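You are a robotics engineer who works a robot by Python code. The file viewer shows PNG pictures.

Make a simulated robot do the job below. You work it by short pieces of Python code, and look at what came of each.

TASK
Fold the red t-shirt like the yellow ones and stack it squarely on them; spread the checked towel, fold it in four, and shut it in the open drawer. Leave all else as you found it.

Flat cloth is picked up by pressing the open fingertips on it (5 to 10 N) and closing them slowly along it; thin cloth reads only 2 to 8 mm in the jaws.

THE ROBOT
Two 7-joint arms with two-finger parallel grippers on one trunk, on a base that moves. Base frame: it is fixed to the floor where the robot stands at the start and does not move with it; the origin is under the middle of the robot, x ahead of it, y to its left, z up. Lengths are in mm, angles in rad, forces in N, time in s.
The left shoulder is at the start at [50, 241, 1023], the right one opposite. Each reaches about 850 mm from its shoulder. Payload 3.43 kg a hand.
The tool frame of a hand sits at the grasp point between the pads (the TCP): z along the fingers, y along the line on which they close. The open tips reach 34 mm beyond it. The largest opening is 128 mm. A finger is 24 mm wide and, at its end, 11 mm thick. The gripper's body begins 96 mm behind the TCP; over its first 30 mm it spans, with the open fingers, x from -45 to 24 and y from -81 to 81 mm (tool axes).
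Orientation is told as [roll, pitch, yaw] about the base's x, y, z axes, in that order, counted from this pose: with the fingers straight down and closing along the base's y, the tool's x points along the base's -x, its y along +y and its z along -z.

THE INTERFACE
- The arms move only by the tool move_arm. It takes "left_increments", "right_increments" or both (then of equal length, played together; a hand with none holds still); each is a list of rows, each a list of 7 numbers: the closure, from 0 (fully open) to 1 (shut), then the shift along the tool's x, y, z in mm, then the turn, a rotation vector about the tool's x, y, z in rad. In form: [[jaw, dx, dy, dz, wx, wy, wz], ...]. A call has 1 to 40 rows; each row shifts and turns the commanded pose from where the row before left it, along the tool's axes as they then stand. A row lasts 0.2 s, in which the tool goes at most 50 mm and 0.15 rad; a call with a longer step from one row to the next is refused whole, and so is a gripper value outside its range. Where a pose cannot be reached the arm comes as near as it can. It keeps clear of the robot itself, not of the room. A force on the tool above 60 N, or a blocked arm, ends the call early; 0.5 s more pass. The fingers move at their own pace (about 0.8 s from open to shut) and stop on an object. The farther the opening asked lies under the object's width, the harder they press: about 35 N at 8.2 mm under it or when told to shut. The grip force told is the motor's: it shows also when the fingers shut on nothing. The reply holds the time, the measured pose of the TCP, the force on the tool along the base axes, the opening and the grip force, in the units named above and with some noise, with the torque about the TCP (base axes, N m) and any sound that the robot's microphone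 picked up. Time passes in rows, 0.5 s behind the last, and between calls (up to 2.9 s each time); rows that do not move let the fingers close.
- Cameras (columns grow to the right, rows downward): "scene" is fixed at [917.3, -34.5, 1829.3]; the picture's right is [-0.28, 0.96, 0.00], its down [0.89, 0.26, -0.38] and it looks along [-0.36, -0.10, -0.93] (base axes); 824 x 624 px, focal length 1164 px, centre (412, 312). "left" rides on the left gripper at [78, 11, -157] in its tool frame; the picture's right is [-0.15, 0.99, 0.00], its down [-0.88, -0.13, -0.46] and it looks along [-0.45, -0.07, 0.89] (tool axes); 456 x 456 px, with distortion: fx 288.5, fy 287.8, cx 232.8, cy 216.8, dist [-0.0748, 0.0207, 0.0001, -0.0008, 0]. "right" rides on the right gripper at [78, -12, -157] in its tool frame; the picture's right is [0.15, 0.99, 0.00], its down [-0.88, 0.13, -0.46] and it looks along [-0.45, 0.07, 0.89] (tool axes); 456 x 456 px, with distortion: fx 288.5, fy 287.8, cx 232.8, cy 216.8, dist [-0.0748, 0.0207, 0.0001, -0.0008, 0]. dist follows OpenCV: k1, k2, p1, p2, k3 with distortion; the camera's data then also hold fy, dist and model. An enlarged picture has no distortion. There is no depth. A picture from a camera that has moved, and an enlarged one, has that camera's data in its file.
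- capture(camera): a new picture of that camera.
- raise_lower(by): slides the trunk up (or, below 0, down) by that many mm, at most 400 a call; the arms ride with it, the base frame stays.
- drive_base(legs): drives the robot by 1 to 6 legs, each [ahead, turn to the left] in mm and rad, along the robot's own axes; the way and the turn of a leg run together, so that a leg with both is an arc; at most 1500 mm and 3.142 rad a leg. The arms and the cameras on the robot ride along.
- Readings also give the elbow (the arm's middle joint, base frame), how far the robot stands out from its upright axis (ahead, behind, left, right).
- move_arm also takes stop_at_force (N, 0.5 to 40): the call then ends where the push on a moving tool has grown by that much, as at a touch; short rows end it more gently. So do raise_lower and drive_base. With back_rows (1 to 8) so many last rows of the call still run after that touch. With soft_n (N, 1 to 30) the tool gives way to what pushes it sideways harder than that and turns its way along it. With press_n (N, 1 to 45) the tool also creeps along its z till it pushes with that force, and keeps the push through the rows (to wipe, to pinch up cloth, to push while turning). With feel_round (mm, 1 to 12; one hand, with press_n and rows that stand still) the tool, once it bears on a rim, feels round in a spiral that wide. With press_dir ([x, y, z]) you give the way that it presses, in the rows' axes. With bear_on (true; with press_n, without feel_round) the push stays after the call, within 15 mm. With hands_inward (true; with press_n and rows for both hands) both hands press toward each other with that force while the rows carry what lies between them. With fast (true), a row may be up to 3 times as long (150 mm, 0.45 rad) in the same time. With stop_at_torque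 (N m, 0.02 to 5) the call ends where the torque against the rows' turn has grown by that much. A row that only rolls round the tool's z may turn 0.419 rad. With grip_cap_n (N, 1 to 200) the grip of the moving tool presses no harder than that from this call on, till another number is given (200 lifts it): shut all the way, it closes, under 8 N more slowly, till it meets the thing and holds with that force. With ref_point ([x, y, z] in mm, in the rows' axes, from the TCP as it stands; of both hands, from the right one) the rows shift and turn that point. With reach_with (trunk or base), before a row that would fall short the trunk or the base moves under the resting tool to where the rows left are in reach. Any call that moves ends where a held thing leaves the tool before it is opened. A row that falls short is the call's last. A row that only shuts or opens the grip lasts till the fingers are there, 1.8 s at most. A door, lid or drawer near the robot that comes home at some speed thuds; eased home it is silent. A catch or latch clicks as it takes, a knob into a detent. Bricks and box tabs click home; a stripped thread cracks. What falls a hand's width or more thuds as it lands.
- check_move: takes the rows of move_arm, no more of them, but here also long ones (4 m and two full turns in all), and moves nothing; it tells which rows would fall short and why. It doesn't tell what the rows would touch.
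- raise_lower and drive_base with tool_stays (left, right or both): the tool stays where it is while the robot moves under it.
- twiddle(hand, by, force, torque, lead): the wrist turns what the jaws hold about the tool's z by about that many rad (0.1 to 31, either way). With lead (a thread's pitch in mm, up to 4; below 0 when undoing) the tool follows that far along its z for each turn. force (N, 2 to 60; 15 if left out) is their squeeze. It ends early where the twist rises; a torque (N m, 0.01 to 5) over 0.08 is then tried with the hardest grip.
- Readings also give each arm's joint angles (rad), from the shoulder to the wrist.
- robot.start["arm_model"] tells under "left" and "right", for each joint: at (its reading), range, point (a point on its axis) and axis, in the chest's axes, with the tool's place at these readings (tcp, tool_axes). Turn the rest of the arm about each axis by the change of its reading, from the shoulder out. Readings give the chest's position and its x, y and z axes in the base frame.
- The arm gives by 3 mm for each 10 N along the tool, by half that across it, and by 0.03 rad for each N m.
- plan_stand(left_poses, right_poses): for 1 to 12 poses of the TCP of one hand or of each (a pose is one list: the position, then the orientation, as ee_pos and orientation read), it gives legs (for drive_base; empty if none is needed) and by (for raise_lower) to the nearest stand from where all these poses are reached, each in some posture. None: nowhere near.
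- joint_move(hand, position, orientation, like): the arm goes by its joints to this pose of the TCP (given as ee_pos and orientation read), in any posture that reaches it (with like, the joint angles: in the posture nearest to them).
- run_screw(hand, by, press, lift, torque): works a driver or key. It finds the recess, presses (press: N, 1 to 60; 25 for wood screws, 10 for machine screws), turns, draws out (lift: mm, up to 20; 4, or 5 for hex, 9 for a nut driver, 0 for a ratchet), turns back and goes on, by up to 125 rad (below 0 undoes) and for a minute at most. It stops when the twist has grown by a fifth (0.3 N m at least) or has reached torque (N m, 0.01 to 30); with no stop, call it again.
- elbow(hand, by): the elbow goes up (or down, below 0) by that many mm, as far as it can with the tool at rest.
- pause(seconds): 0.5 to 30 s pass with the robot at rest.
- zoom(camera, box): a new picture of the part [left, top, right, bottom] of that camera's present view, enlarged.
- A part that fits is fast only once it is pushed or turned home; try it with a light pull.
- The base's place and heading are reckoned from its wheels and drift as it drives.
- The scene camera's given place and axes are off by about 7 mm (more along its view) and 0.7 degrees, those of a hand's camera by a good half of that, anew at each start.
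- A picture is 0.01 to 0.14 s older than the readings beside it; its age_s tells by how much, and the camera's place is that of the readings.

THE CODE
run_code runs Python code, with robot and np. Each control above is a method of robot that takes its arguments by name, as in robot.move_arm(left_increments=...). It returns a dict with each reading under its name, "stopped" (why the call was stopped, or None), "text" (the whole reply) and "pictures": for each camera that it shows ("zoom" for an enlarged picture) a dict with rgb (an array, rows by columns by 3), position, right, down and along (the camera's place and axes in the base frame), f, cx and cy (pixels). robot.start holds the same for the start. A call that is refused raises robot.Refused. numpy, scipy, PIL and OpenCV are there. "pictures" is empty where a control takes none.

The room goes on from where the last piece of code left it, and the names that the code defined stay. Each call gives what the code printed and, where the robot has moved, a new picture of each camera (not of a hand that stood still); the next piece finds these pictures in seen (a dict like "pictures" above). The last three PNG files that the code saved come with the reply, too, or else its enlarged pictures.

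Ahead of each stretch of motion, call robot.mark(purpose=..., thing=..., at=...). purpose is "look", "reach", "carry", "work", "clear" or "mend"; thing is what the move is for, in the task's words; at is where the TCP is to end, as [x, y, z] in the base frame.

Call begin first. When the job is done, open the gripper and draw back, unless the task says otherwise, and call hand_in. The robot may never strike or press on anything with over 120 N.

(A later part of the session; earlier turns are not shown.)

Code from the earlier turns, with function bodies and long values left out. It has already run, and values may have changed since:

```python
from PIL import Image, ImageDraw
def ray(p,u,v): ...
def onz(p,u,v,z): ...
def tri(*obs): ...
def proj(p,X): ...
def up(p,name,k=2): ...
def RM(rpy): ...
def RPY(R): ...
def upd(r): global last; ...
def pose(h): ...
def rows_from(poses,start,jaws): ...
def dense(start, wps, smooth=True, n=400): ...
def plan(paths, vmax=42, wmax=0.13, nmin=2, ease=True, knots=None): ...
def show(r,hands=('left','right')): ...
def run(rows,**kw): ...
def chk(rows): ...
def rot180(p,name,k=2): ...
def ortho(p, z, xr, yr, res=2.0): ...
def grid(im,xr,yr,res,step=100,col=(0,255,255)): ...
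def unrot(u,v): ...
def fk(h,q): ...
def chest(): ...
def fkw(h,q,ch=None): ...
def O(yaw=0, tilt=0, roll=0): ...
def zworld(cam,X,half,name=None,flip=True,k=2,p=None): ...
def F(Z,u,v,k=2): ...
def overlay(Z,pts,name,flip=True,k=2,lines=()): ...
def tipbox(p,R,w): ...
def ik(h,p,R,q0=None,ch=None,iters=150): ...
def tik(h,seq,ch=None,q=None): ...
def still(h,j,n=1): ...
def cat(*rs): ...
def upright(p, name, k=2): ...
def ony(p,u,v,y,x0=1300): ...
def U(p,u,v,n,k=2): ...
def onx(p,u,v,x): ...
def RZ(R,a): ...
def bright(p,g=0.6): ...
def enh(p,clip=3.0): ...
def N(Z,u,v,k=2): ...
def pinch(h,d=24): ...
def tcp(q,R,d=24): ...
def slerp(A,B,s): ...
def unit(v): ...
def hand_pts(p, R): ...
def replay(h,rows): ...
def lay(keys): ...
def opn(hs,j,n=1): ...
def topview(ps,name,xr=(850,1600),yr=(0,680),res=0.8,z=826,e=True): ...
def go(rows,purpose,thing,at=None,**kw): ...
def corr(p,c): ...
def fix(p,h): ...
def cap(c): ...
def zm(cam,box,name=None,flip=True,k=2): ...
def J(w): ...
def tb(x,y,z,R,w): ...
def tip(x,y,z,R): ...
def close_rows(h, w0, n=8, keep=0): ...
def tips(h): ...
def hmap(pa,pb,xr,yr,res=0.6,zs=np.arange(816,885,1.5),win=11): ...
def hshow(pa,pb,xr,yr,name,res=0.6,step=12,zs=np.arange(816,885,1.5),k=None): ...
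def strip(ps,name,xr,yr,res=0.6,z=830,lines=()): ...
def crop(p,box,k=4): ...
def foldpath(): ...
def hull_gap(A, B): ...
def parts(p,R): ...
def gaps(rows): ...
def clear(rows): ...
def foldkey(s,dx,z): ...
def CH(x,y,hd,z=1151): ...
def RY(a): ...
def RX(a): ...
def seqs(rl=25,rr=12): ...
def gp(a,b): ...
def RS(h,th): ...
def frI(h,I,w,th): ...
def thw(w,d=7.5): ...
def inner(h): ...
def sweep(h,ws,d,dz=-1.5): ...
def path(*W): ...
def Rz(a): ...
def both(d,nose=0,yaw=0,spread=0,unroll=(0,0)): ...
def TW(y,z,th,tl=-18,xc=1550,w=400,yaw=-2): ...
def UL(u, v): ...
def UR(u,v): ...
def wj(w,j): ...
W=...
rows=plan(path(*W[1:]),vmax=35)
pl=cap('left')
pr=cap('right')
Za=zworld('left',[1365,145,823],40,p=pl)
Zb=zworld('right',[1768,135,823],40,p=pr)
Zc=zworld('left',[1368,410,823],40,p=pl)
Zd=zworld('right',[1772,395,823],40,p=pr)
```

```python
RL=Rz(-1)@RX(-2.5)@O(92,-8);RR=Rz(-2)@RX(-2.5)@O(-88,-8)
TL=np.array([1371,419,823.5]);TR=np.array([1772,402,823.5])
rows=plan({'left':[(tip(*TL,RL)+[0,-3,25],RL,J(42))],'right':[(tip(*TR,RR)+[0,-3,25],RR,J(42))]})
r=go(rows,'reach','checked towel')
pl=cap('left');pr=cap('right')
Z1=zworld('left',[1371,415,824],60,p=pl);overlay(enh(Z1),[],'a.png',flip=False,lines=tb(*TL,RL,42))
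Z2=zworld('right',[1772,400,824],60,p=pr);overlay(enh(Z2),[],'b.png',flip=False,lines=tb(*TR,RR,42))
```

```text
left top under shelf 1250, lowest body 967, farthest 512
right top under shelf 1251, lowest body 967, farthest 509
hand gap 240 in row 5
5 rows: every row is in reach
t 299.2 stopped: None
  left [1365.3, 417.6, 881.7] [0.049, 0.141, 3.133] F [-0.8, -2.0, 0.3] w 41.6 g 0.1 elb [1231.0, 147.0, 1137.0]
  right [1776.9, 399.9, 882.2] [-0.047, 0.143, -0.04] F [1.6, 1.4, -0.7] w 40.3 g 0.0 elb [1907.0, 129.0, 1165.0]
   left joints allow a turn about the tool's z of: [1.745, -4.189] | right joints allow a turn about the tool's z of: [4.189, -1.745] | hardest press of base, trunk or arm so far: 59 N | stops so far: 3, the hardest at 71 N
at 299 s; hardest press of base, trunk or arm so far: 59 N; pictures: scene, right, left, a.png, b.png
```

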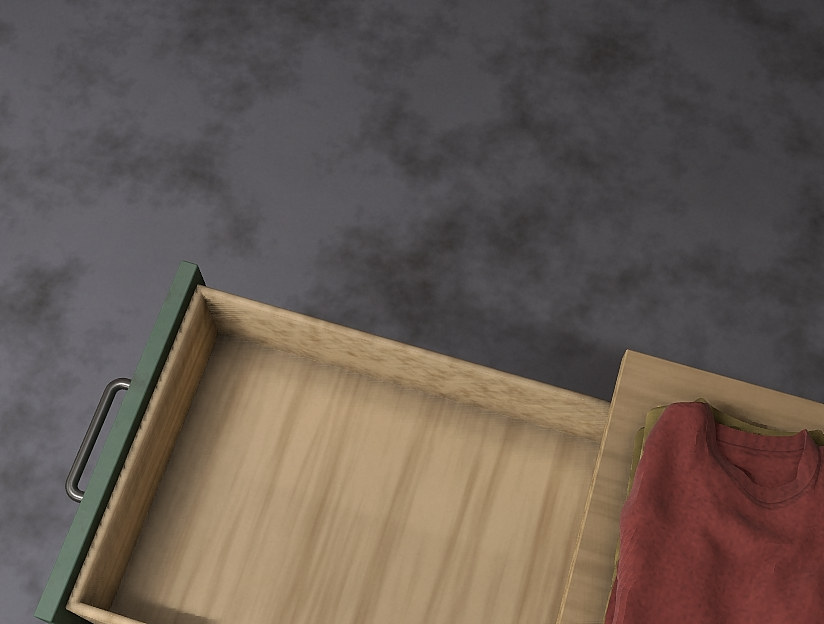

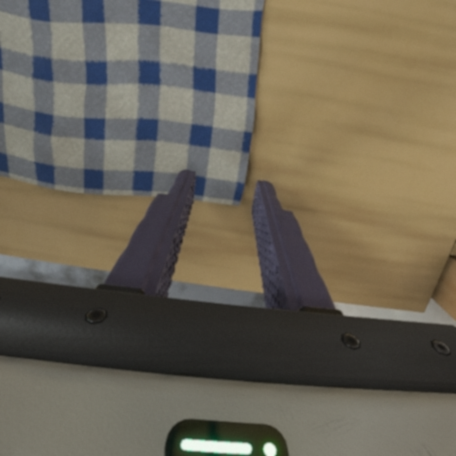

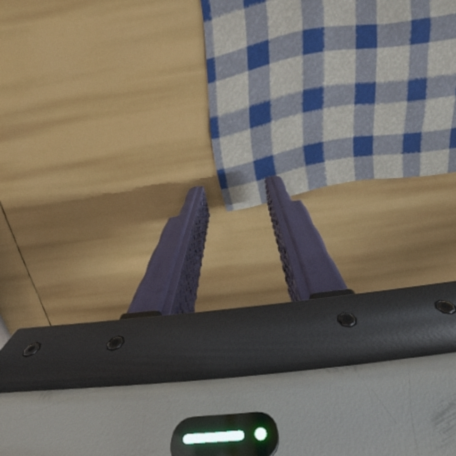

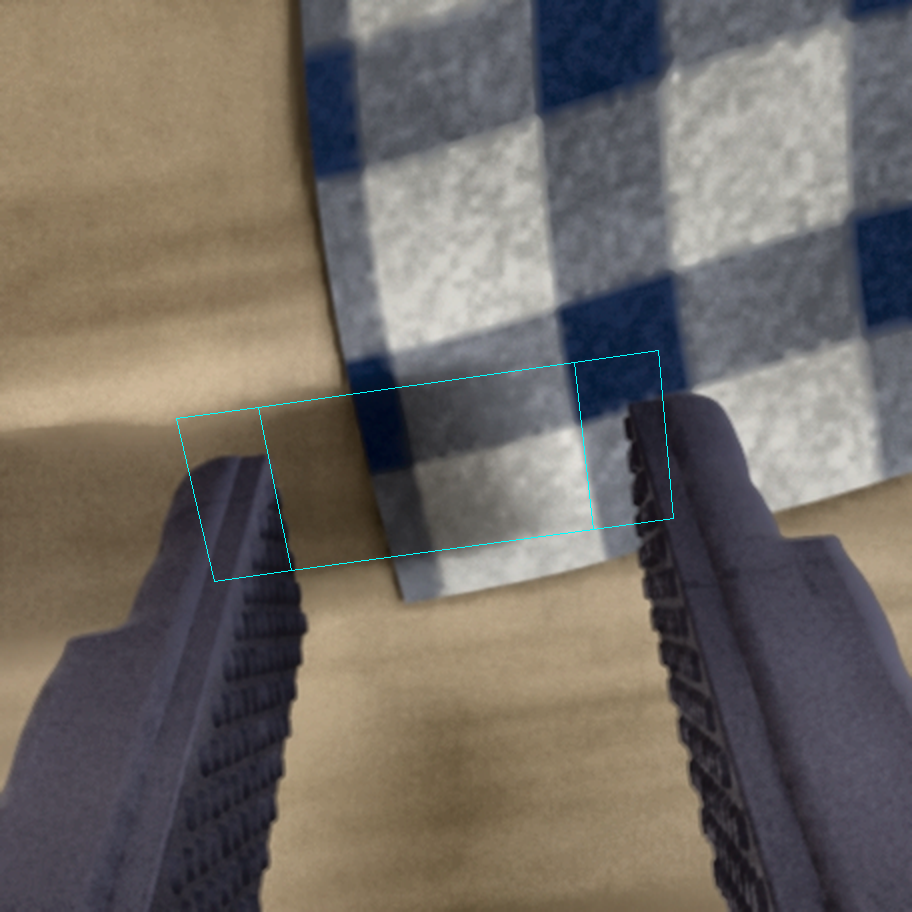

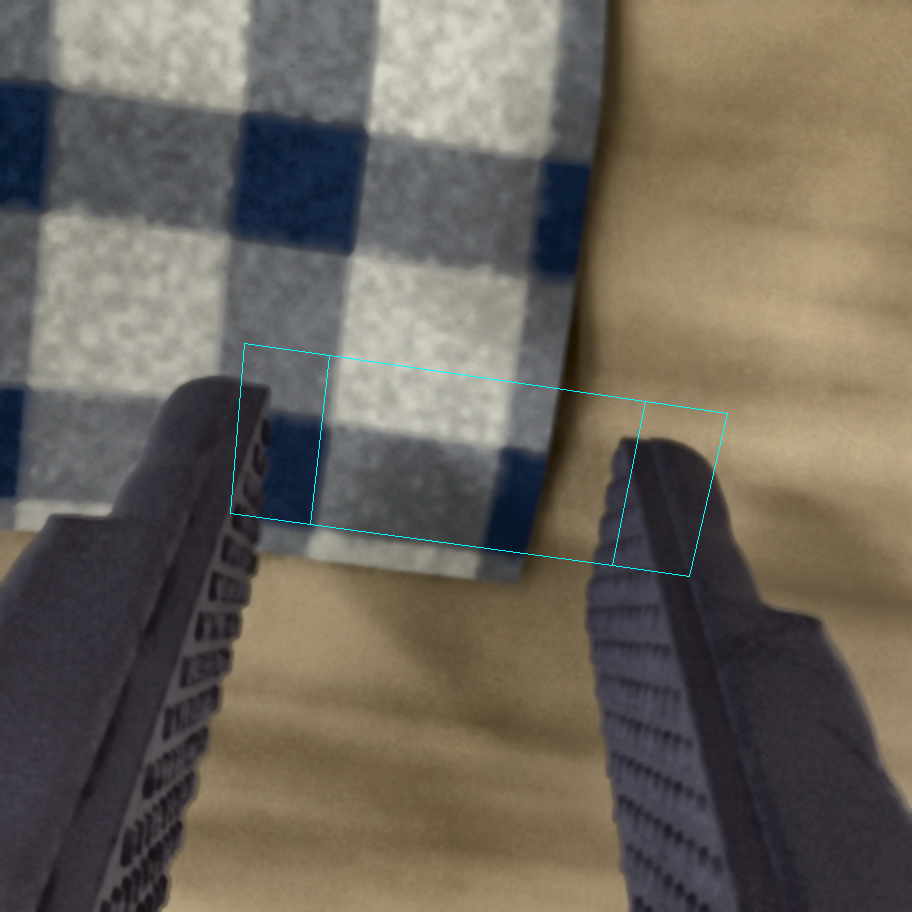

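```python
TL=np.array([1371,421,824]);TR=np.array([1772,404,824])
r=go(plan({'left':[(tip(*TL,RL),RL,J(42))],'right':[(tip(*TR,RR),RR,J(42))]},vmax=14),'reach','checked towel')
r=go({**close_rows('left',42,8,+1),**close_rows('right',42,8,-1)},'reach','checked towel',press_n=7,grip_cap_n=35)
print(tips('left'),tips('right'))
pl=cap('left');pr=cap('right')
Za=zworld('left',[1375,405,823],50,p=pl);Zb=zworld('right',[1768,390,823],50,p=pr)
Image.fromarray(np.hstack([np.rot90(Za['rgb'],-1),np.rot90(Zb['rgb'],1)])).resize((1824,912),Image.LANCZOS).save('a.png')
```

```text
left top under shelf 1178, lowest body 943, farthest 517
right top under shelf 1187, lowest body 943, farthest 514
hand gap 240 in row 2
2 rows: every row is in reach
t 300.0 stopped: None
  left [1366.3, 422.3, 858.8] [0.035, 0.138, 3.131] F [-1.2, -1.8, -0.1] w 41.6 g 0.1 elb [1237.0, 148.0, 1126.0]
  right [1777.2, 405.8, 857.1] [-0.044, 0.141, -0.04] F [2.1, 1.8, 0.4] w 40.3 g 0.1 elb [1896.0, 132.0, 1149.0]
   left joints allow a turn about the tool's z of: [1.745, -4.189] | right joints allow a turn about the tool's z of: [4.363, -1.745] | hardest press of base, trunk or arm so far: 59 N | stops so far: 3, the hardest at 71 N
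left top under shelf 1170, lowest body 945, farthest 515
right top under shelf 1179, lowest body 942, farthest 515
hand gap 240 in row 10
12 rows: every row is in reach
t 302.8 stopped: None
  left [1368.1, 406.0, 856.4] [0.028, 0.145, 3.131] F [1.7, 1.7, 6.6] w 1.8 g 34.8 elb [1216.0, 140.0, 1126.0]
  right [1774.5, 388.8, 856.8] [-0.035, 0.14, -0.045] F [-0.5, 1.6, 6.1] w 1.8 g 32.1 elb [1920.0, 126.0, 1158.0]
   left joints allow a turn about the tool's z of: [1.745, -4.189] | right joints allow a turn about the tool's z of: [4.189, -1.92] | hardest press of base, trunk or arm so far: 59 N | stops so far: 3, the hardest at 71 N
[1373.   405.   822.8] [1769.7  387.8  823.2]
at 303 s; hardest press of base, trunk or arm so far: 59 N; pictures: scene, right, left, a.png
```

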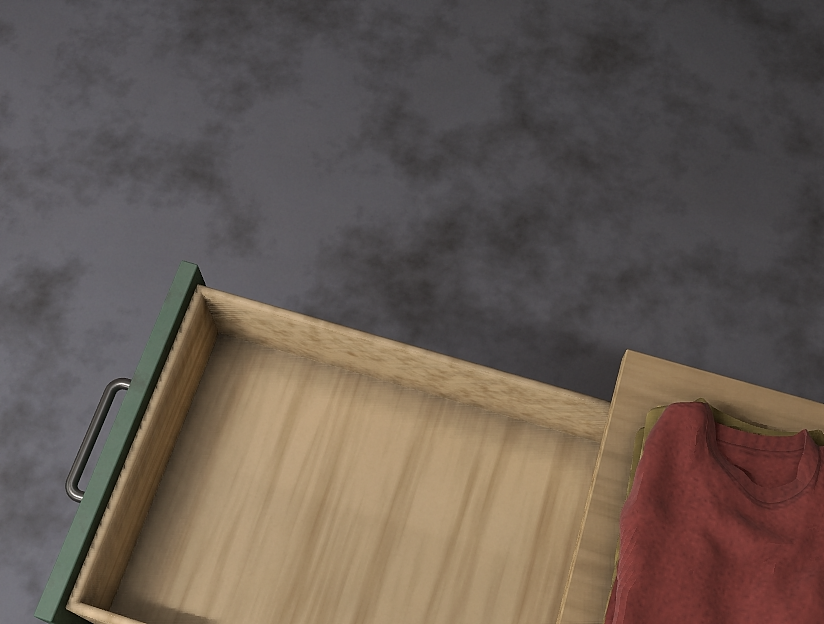

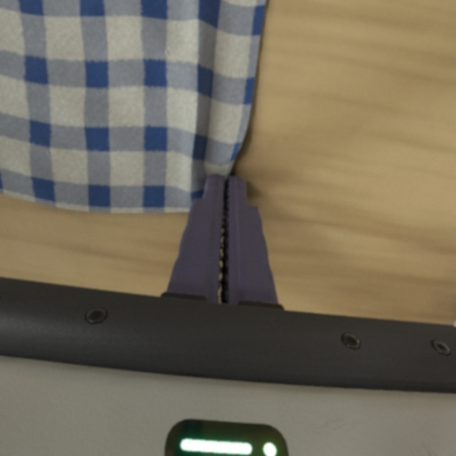

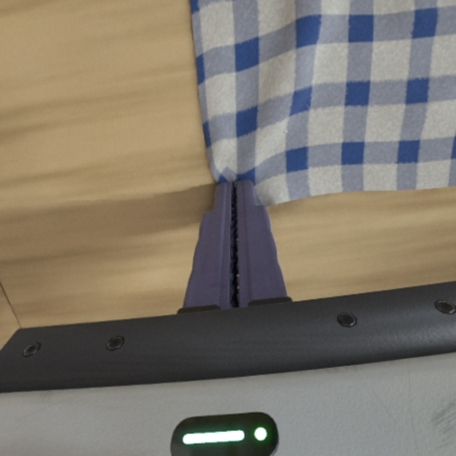

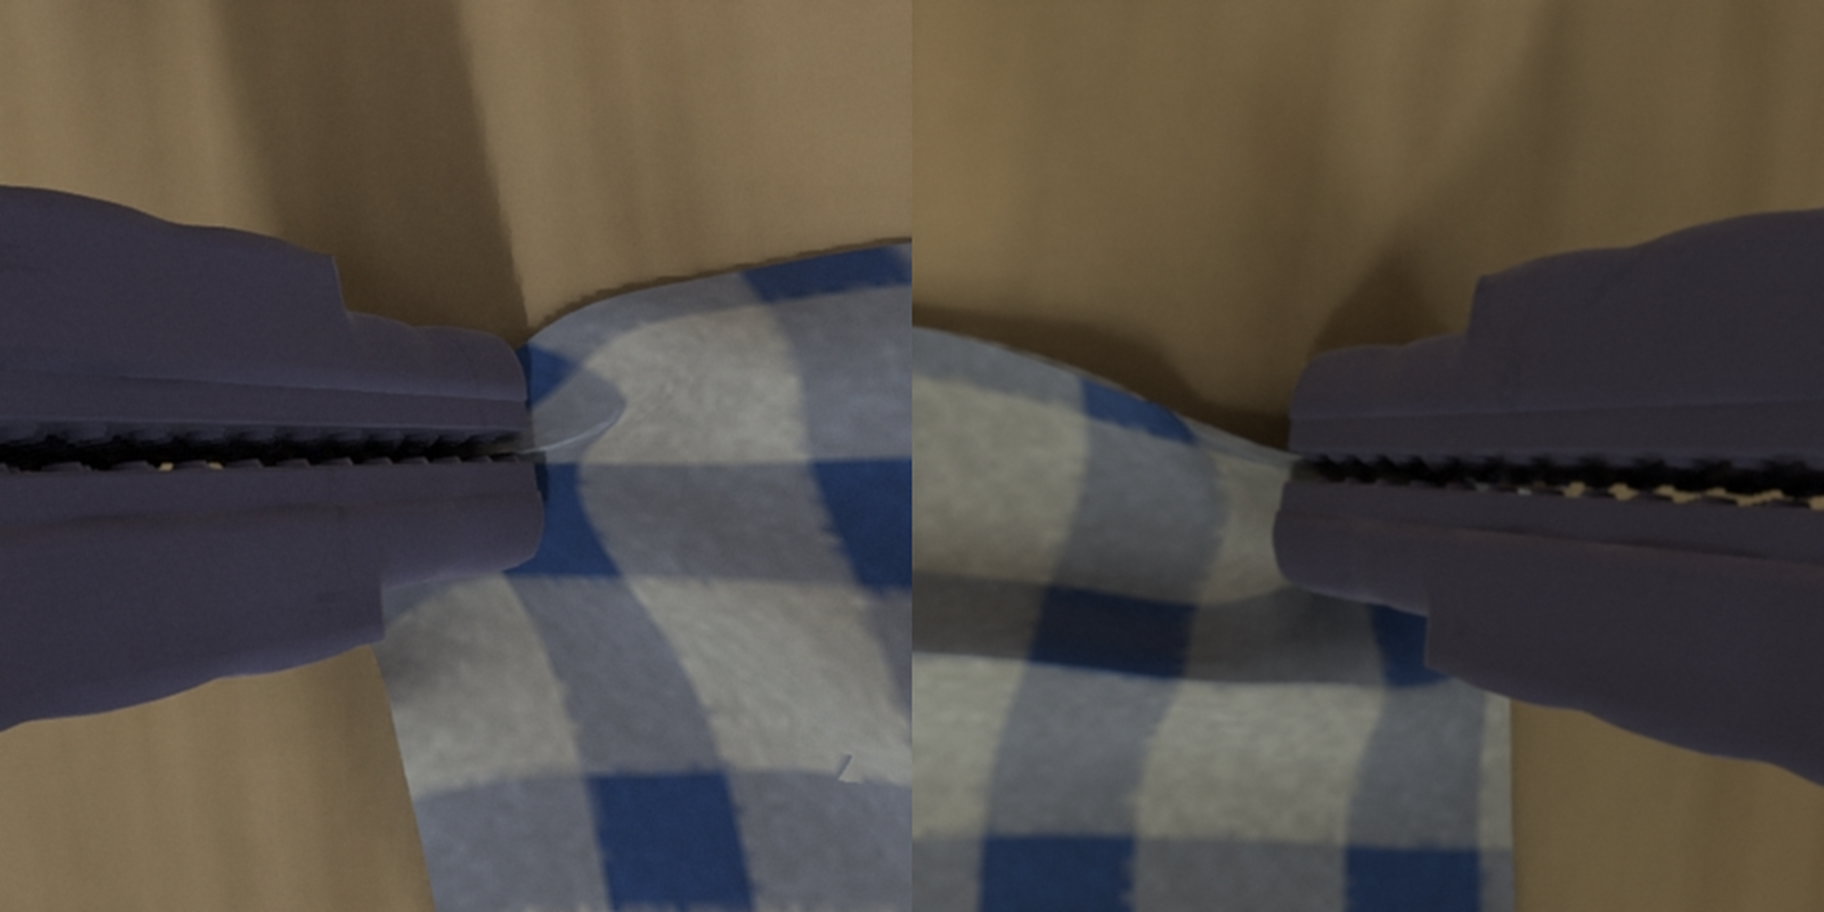

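```python
W=[TW(390,848,0,-8,1571,397,-2.5),TW(350,897,6,-10,1570,398,-2.4),TW(275,918,14,-14,1569,398,-2.2),TW(205,887,20,-18,1568,398),TW(168,852,22,-20,1567.5,398)]
r=go(plan(path(*W),vmax=26),'work','checked towel')
pl=cap('left');pr=cap('right')
strip([pl,pr],'a.png',(1300,1880),(60,360),res=0.5,z=824)
print(tips('left'),tips('right'))
```

```text
left top under shelf 1227, lowest body 919, farthest 495
right top under shelf 1227, lowest body 919, farthest 492
hand gap 236 in row 1
13 rows: every row is in reach
t 305.8 stopped: None
  left [1355.8, 162.5, 879.4] [-0.389, 0.321, 2.974] F [1.6, -1.6, -0.2] w 1.8 g 35.7 elb [1036.0, -91.0, 1143.0]
  right [1778.3, 147.7, 877.5] [0.4, 0.323, 0.098] F [0.3, 0.6, -0.7] w 1.8 g 32.3 elb [2114.0, -61.0, 1175.0]
   left joints allow a turn about the tool's z of: [2.269, -3.491] | right joints allow a turn about the tool's z of: [3.316, -2.793] | hardest press of base, trunk or arm so far: 59 N | stops so far: 3, the hardest at 71 N
[1367.7  173.6  849.5] [1767.1  159.9  847.8]
at 306 s; hardest press of base, trunk or arm so far: 59 N; pictures: scene, right, left, a.png
```

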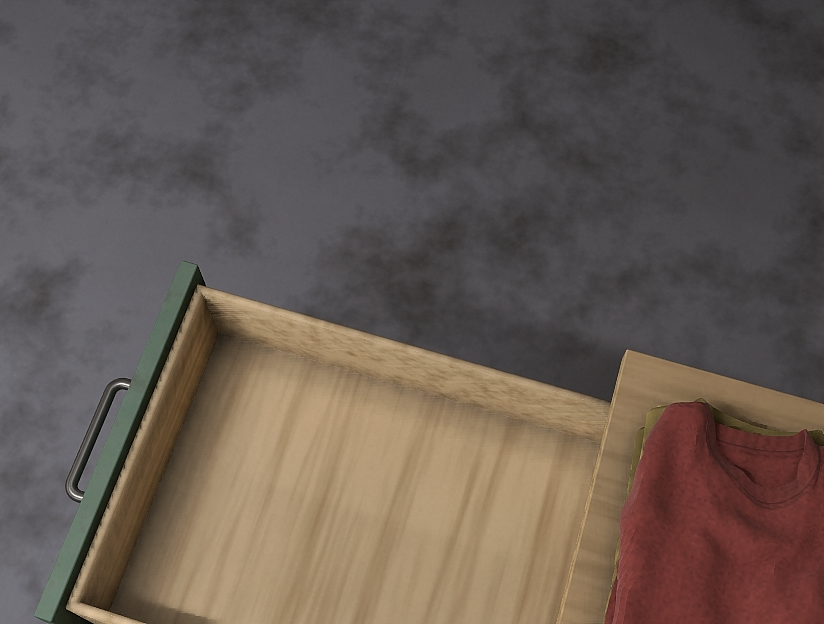

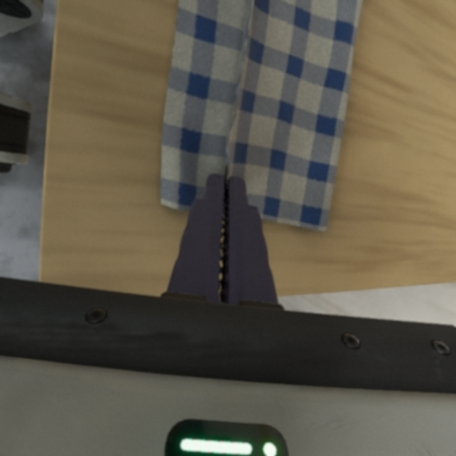

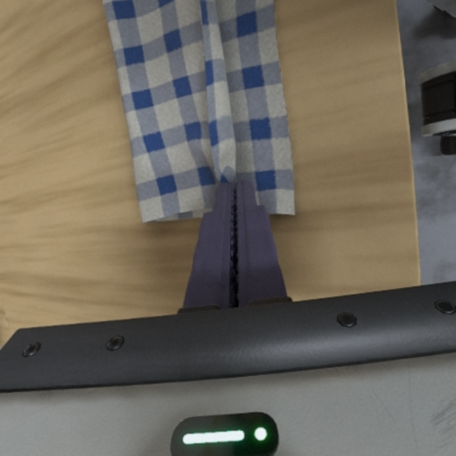

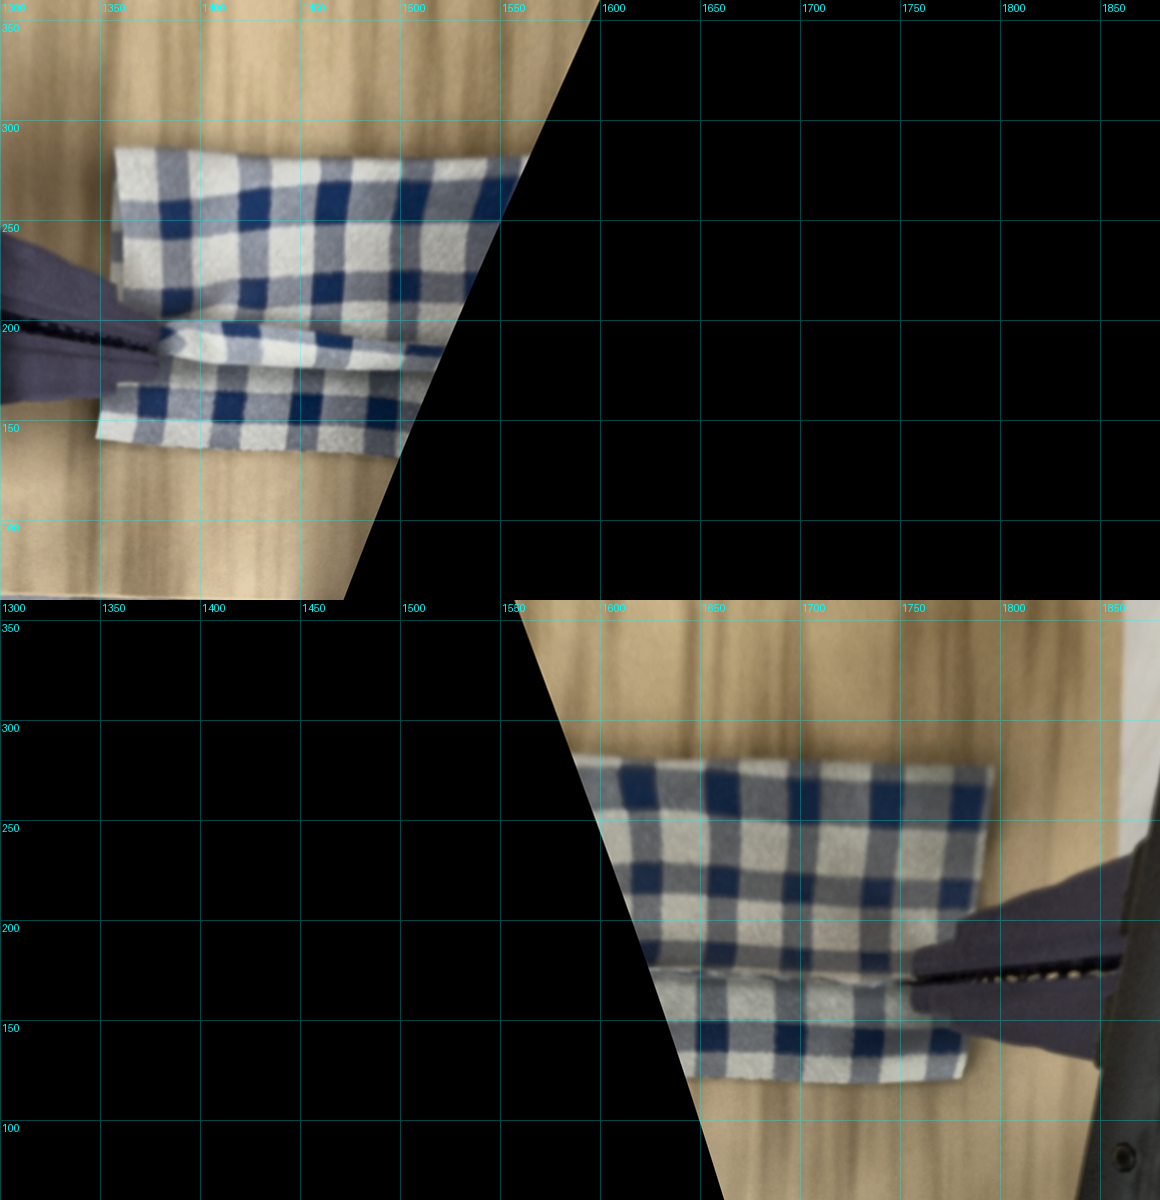

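```python
Za=zm('left',[120,0,320,200]);Zb=zm('right',[140,0,340,200])
Image.fromarray(np.hstack([np.rot90(Za['rgb'],-1),np.rot90(Zb['rgb'],1)])).resize((1824,912),Image.LANCZOS).save('a.png')
```

```text
at 306 s; hardest press of base, trunk or arm so far: 59 N; pictures: a.png
```

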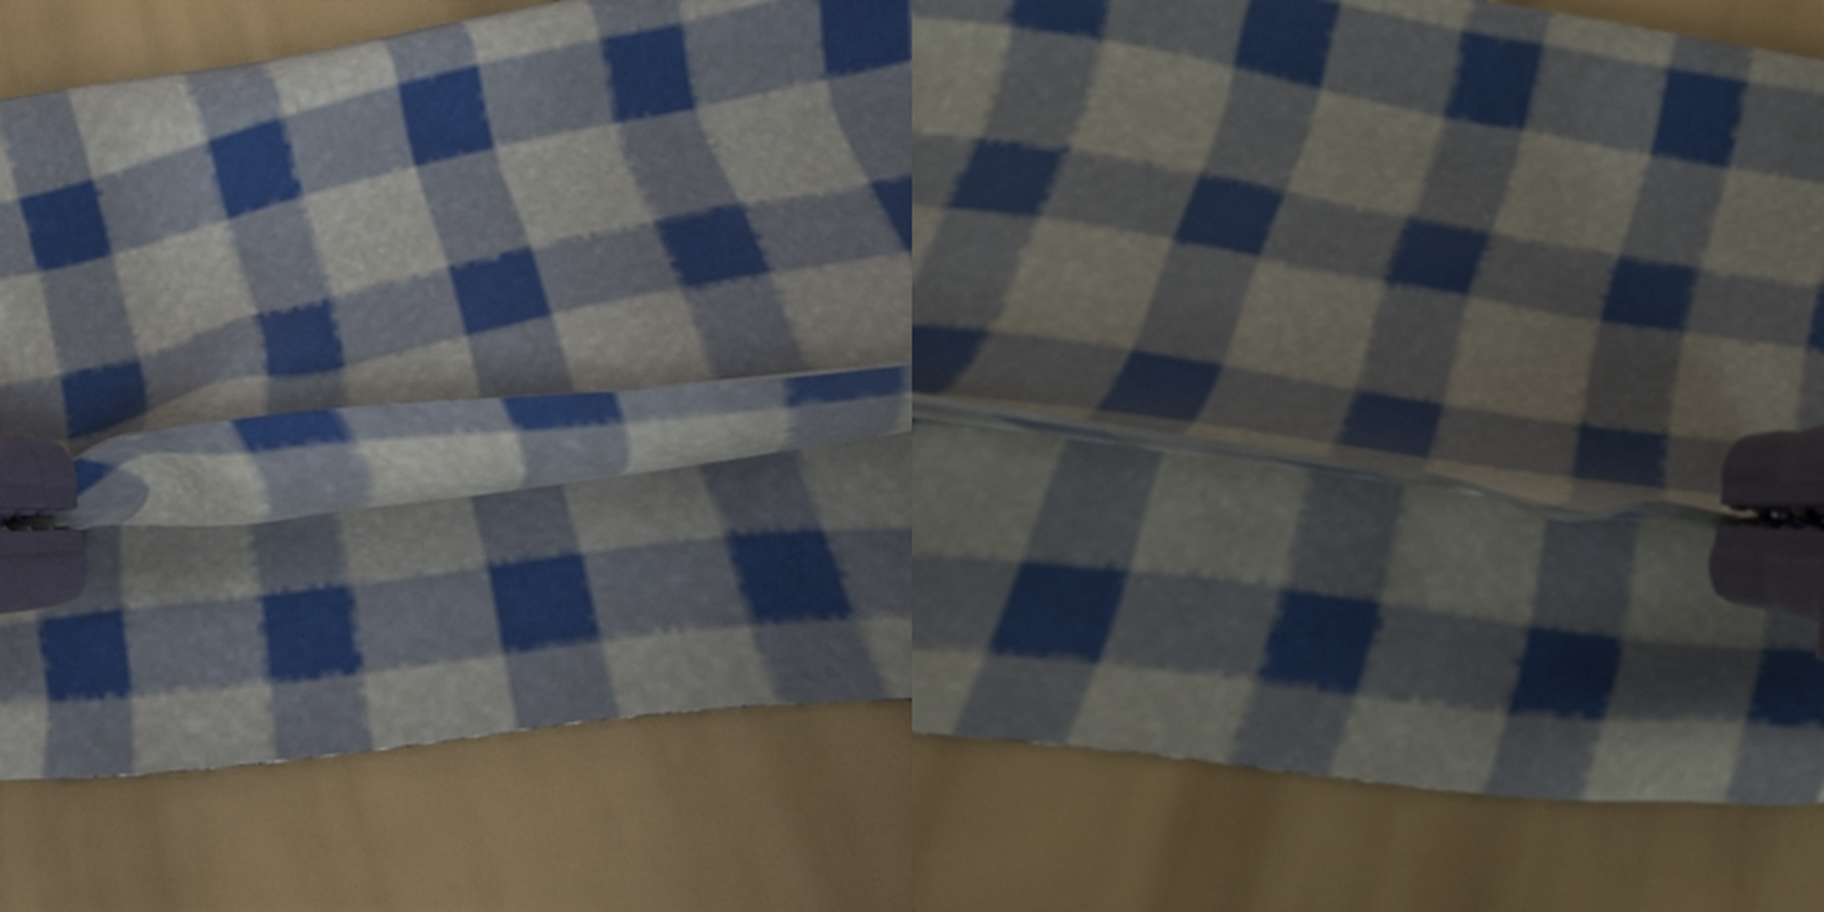

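```python
r=go(plan(path(TW(158,830,22,-19,1566,398,-2.9)),vmax=10),'work','checked towel')
print(tips('left'),tips('right'))
rows=plan(path(wj(TW(150,836,17,-19,1566,398,-2.9),J(26))),wmax=0.03,nmin=3)
r=go(rows,'clear','checked towel')
pl=cap('left');pr=cap('right')
strip([pl,pr],'a.png',(1300,1880),(60,360),res=0.5,z=825)
```

```text
left top under shelf 0, lowest body 899, farthest 215
right top under shelf 0, lowest body 899, farthest 211
hand gap 309 in row 3
3 rows: every row is in reach
t 306.9 stopped: None
  left [1355.6, 156.4, 859.8] [-0.405, 0.305, 2.967] F [0.9, -0.2, -0.2] w 1.8 g 34.9 elb [1036.0, -91.0, 1140.0]
  right [1775.5, 135.4, 860.0] [0.41, 0.304, 0.086] F [0.9, 1.0, -0.7] w 1.8 g 31.8 elb [2114.0, -58.0, 1160.0]
   left joints allow a turn about the tool's z of: [2.443, -3.491] | right joints allow a turn about the tool's z of: [3.316, -2.967] | hardest press of base, trunk or arm so far: 59 N | stops so far: 3, the hardest at 71 N
[1367.2  168.   830. ] [1765.   148.1  830.2]
left top under shelf 0, lowest body 901, farthest 213
right top under shelf 0, lowest body 901, farthest 205
hand gap 309 in row 1
4 rows: every row is in reach
t 308.0 stopped: None
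  left [1356.0, 151.6, 866.5] [-0.318, 0.314, 2.986] F [-0.4, -0.6, -0.4] w 26.0 g 0.1 elb [1038.0, -83.0, 1141.0]
  right [1775.9, 130.1, 866.7] [0.307, 0.319, 0.045] F [0.7, 1.3, -0.9] w 25.7 g 0.1 elb [2112.0, -55.0, 1168.0]
   left joints allow a turn about the tool's z of: [2.269, -3.665] | right joints allow a turn about the tool's z of: [3.316, -2.793] | hardest press of base, trunk or arm so far: 59 N | stops so far: 3, the hardest at 71 N
at 308 s; hardest press of base, trunk or arm so far: 59 N; pictures: scene, right, left, a.png
```

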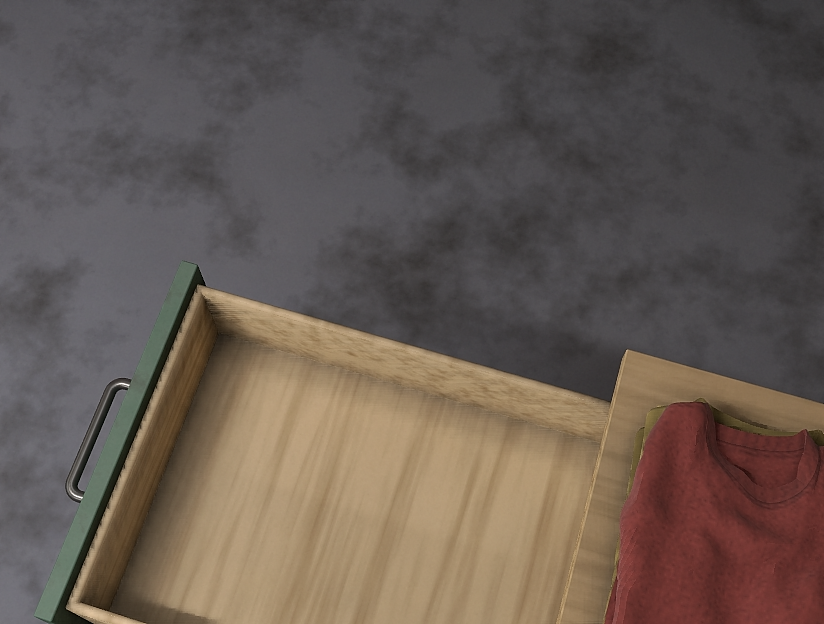

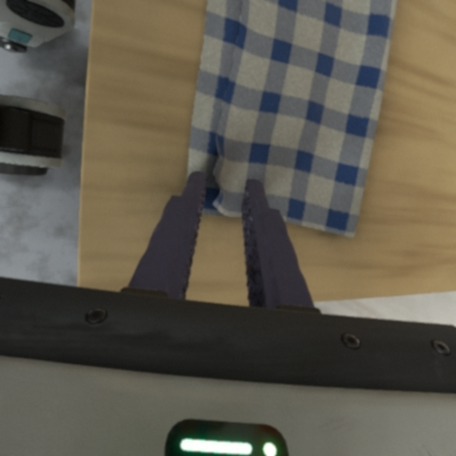

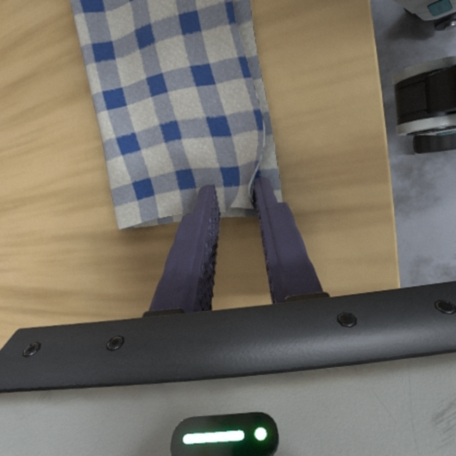

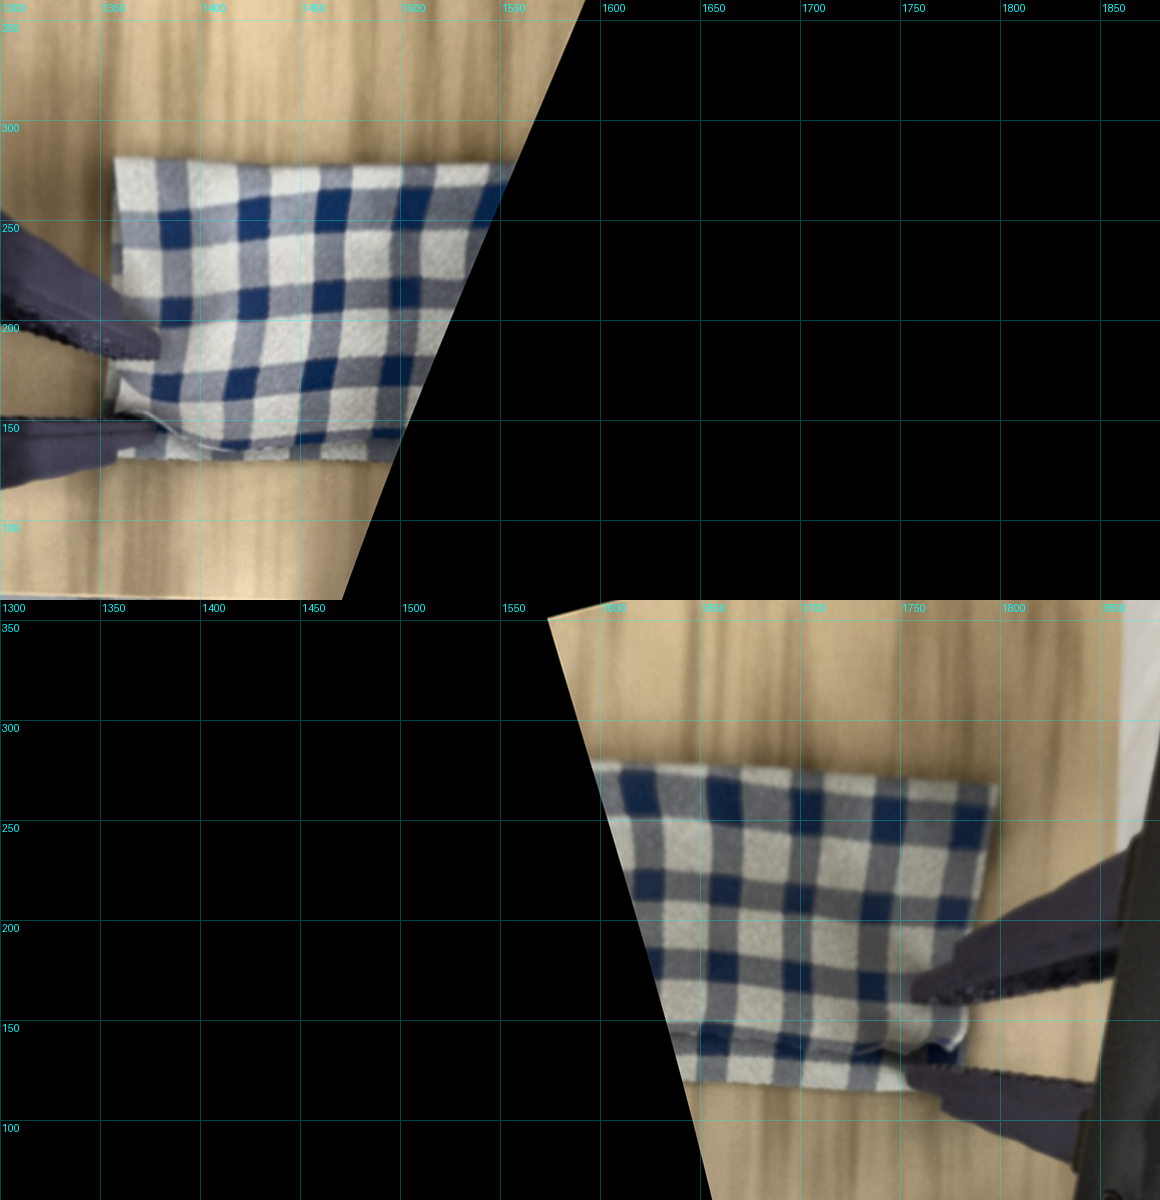

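```python
Za=zm('left',[150,60,330,240]);Zb=zm('right',[130,60,310,240])
Image.fromarray(np.hstack([np.rot90(Za['rgb'],-1),np.rot90(Zb['rgb'],1)])).resize((1824,912),Image.LANCZOS).save('a.png')
print(tips('left'),tips('right'))
```

```text
[1367.5  160.6  835.8] [1765.3  139.9  835.9]
at 308 s; hardest press of base, trunk or arm so far: 59 N; pictures: a.png
```

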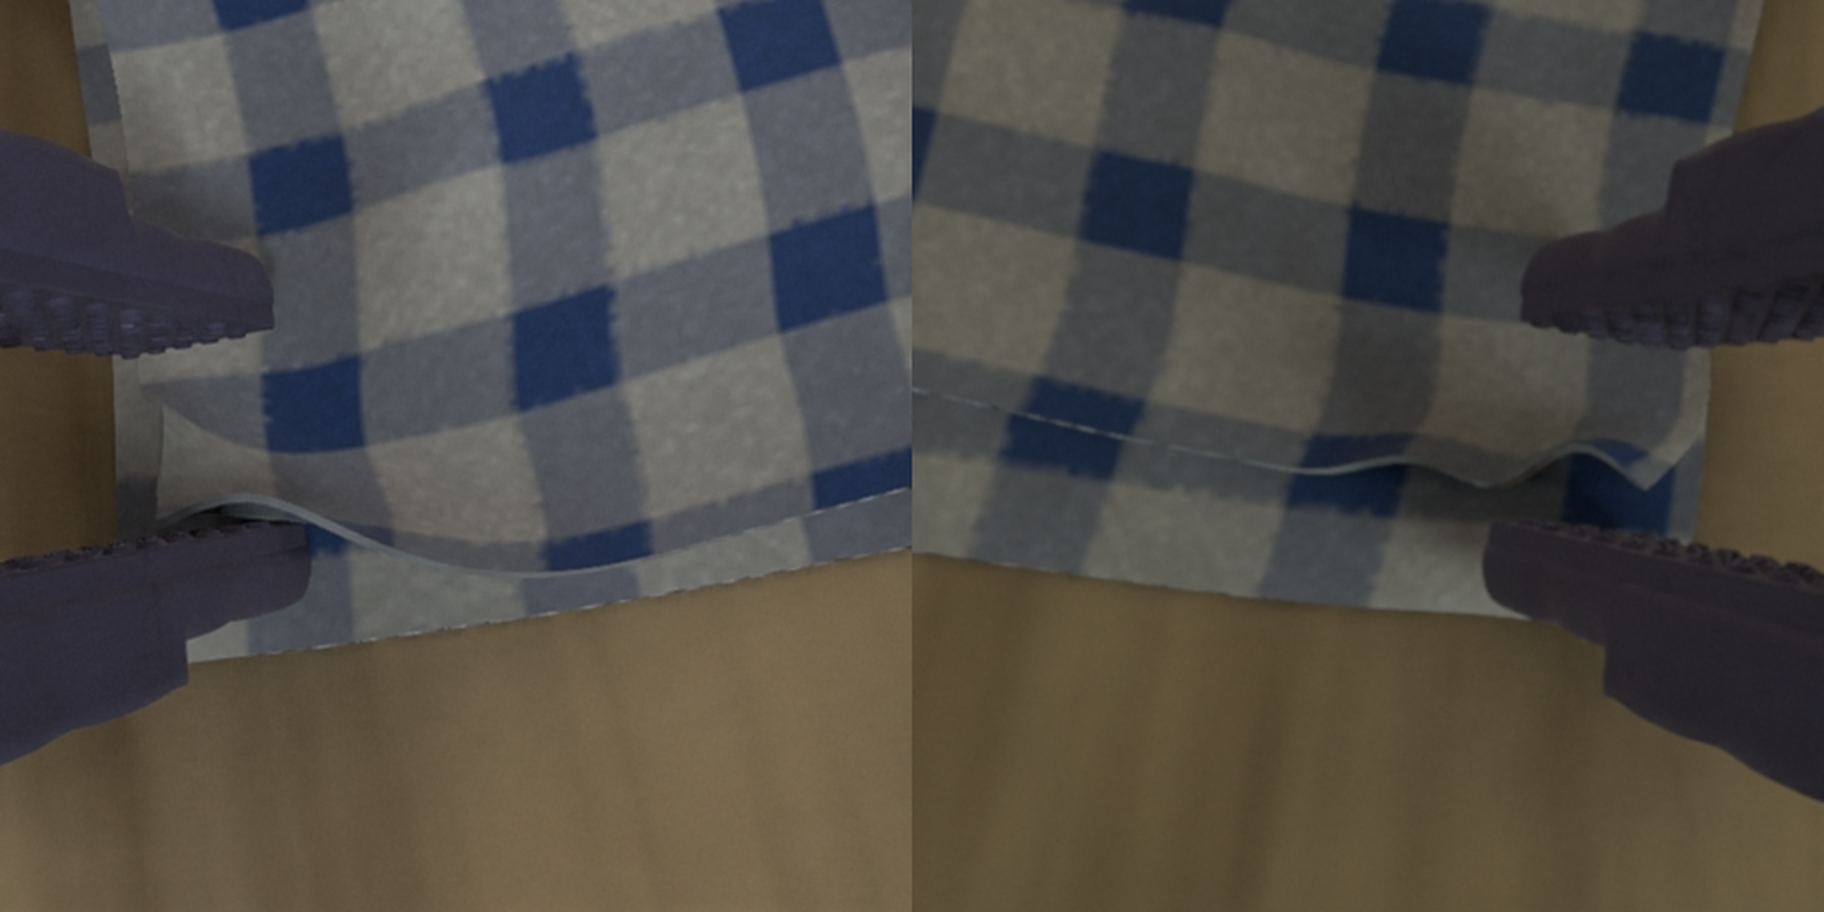

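```python
def TW2(yl,yr,z,th,j,w=398,xc=1566,tl=-19):
    return wj(TW((yl+yr)/2,z,th,tl,xc,w,np.degrees((yr-yl)/w)),j)
rows=plan(path(TW2(159,139,831.5,14,J(22)),TW2(158,138,830,14,1.)),vmax=2.5,nmin=4)
rows={h:v+[[1,0,0,0,0,0,0]]*3 for h,v in rows.items()}
r=go(rows,'mend','checked towel',grip_cap_n=30)
Za=zm('left',[150,60,330,240]);Zb=zm('right',[130,60,310,240])
Image.fromarray(np.hstack([np.rot90(Za['rgb'],-1),np.rot90(Zb['rgb'],1)])).resize((1824,912),Image.LANCZOS).save('a.png')
print(tips('left'),tips('right'))
```

```text
left top under shelf 0, lowest body 914, farthest 219
right top under shelf 0, lowest body 914, farthest 210
hand gap 309 in row 3
7 rows: every row is in reach
t 310.3 stopped: None
  left [1355.4, 151.2, 861.1] [-0.258, 0.319, 3.005] F [0.2, -1.6, 1.3] w 1.8 g 35.1 elb [1040.0, -74.0, 1139.0]
  right [1775.1, 129.6, 862.0] [0.264, 0.316, 0.031] F [0.7, 1.9, 0.5] w 1.0 g 34.9 elb [2109.0, -48.0, 1169.0]
   left joints allow a turn about the tool's z of: [2.269, -3.665] | right joints allow a turn about the tool's z of: [3.316, -2.793] | hardest press of base, trunk or arm so far: 59 N | stops so far: 3, the hardest at 71 N
[1366.8  158.4  829.9] [1764.6  138.2  830.8]
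at 310 s; hardest press of base, trunk or arm so far: 59 N; pictures: scene, right, left, a.png
```

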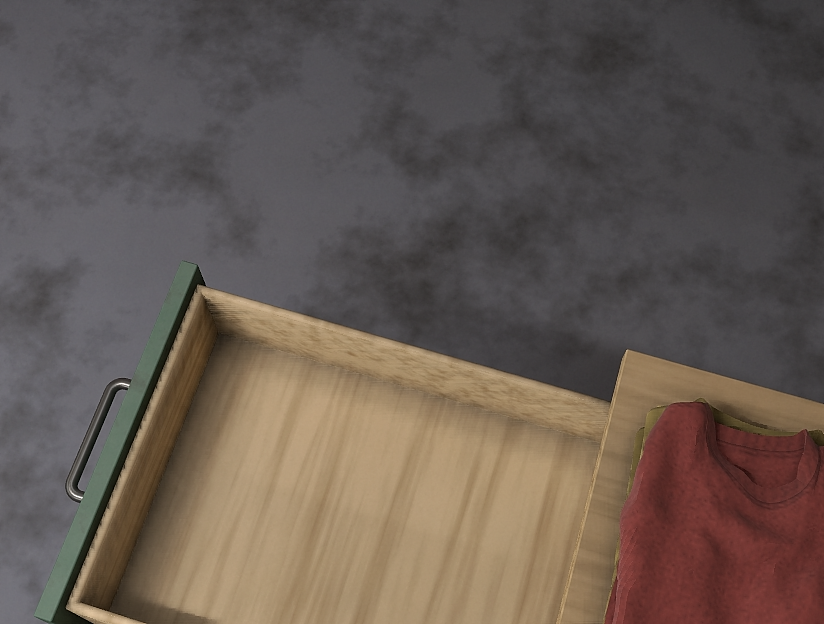

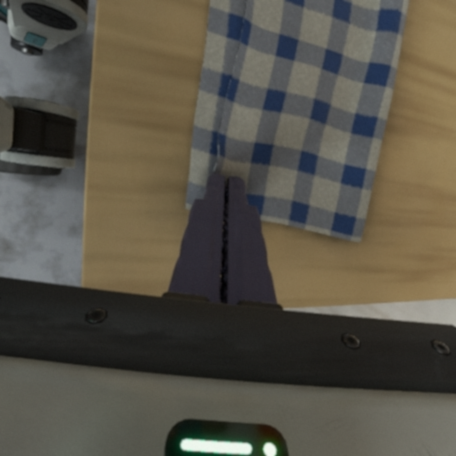

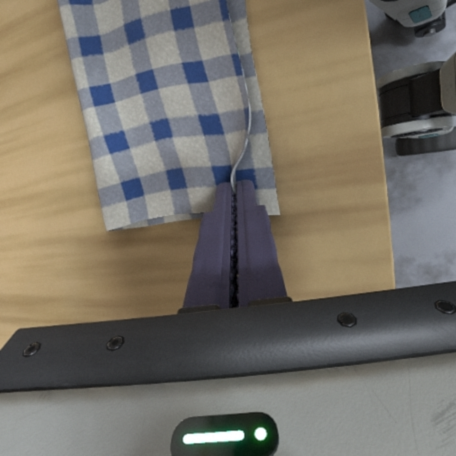

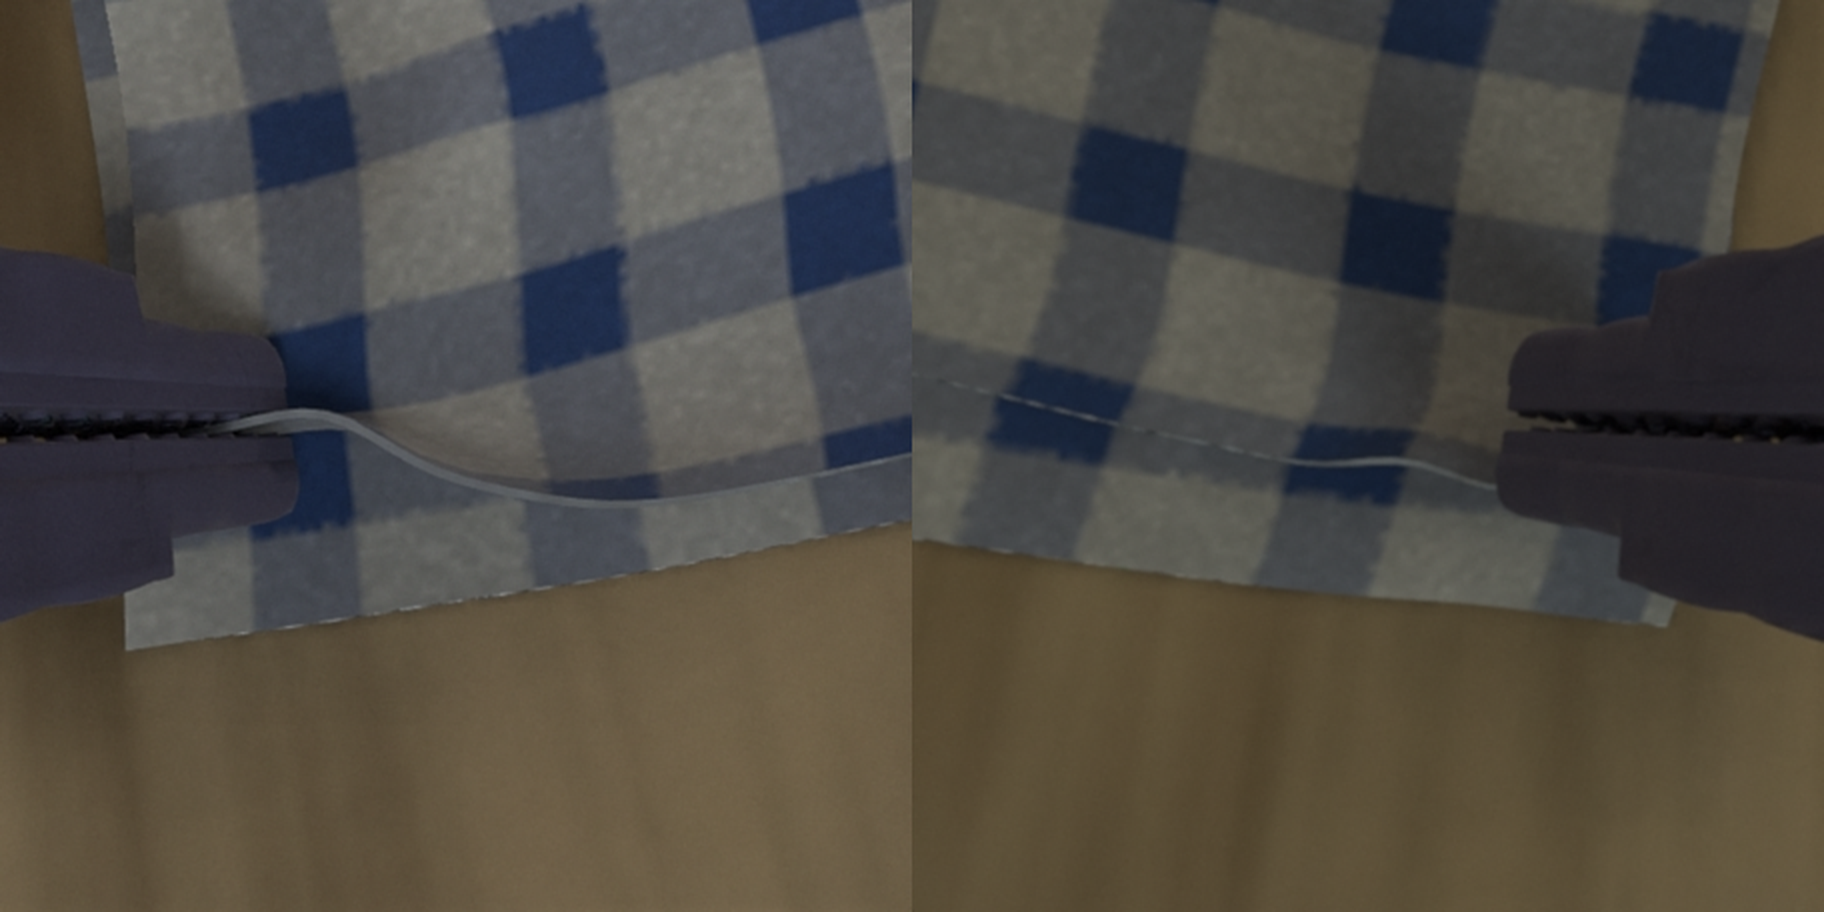

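```python
rows=plan(path(TW2(160,140,848,14,1.),TW2(151,126,850,12,1.,w=400)),vmax=9)
r=go(rows,'mend','checked towel')
pl=cap('left');pr=cap('right')
Za=zm('left',[150,60,330,240]);Zb=zm('right',[130,60,310,240])
Image.fromarray(np.hstack([np.rot90(Za['rgb'],-1),np.rot90(Zb['rgb'],1)])).resize((1824,912),Image.LANCZOS).save('a.png')
strip([pl,pr],'b.png',(1300,1880),(60,360),res=0.5,z=825)
```

```text
left top under shelf 0, lowest body 921, farthest 220
right top under shelf 0, lowest body 922, farthest 211
hand gap 308 in row 1
4 rows: every row is in reach
t 311.6 stopped: None
  left [1354.6, 145.0, 882.1] [-0.216, 0.326, 3.012] F [-0.3, -1.1, -1.4] w 1.8 g 35.0 elb [1039.0, -77.0, 1143.0]
  right [1776.0, 118.7, 880.5] [0.216, 0.326, 0.01] F [1.5, 2.0, -1.3] w 1.0 g 34.8 elb [2113.0, -57.0, 1174.0]
   left joints allow a turn about the tool's z of: [2.269, -3.665] | right joints allow a turn about the tool's z of: [3.316, -2.793] | hardest press of base, trunk or arm so far: 59 N | stops so far: 3, the hardest at 71 N
at 312 s; hardest press of base, trunk or arm so far: 59 N; pictures: scene, right, left, a.png, b.png
```

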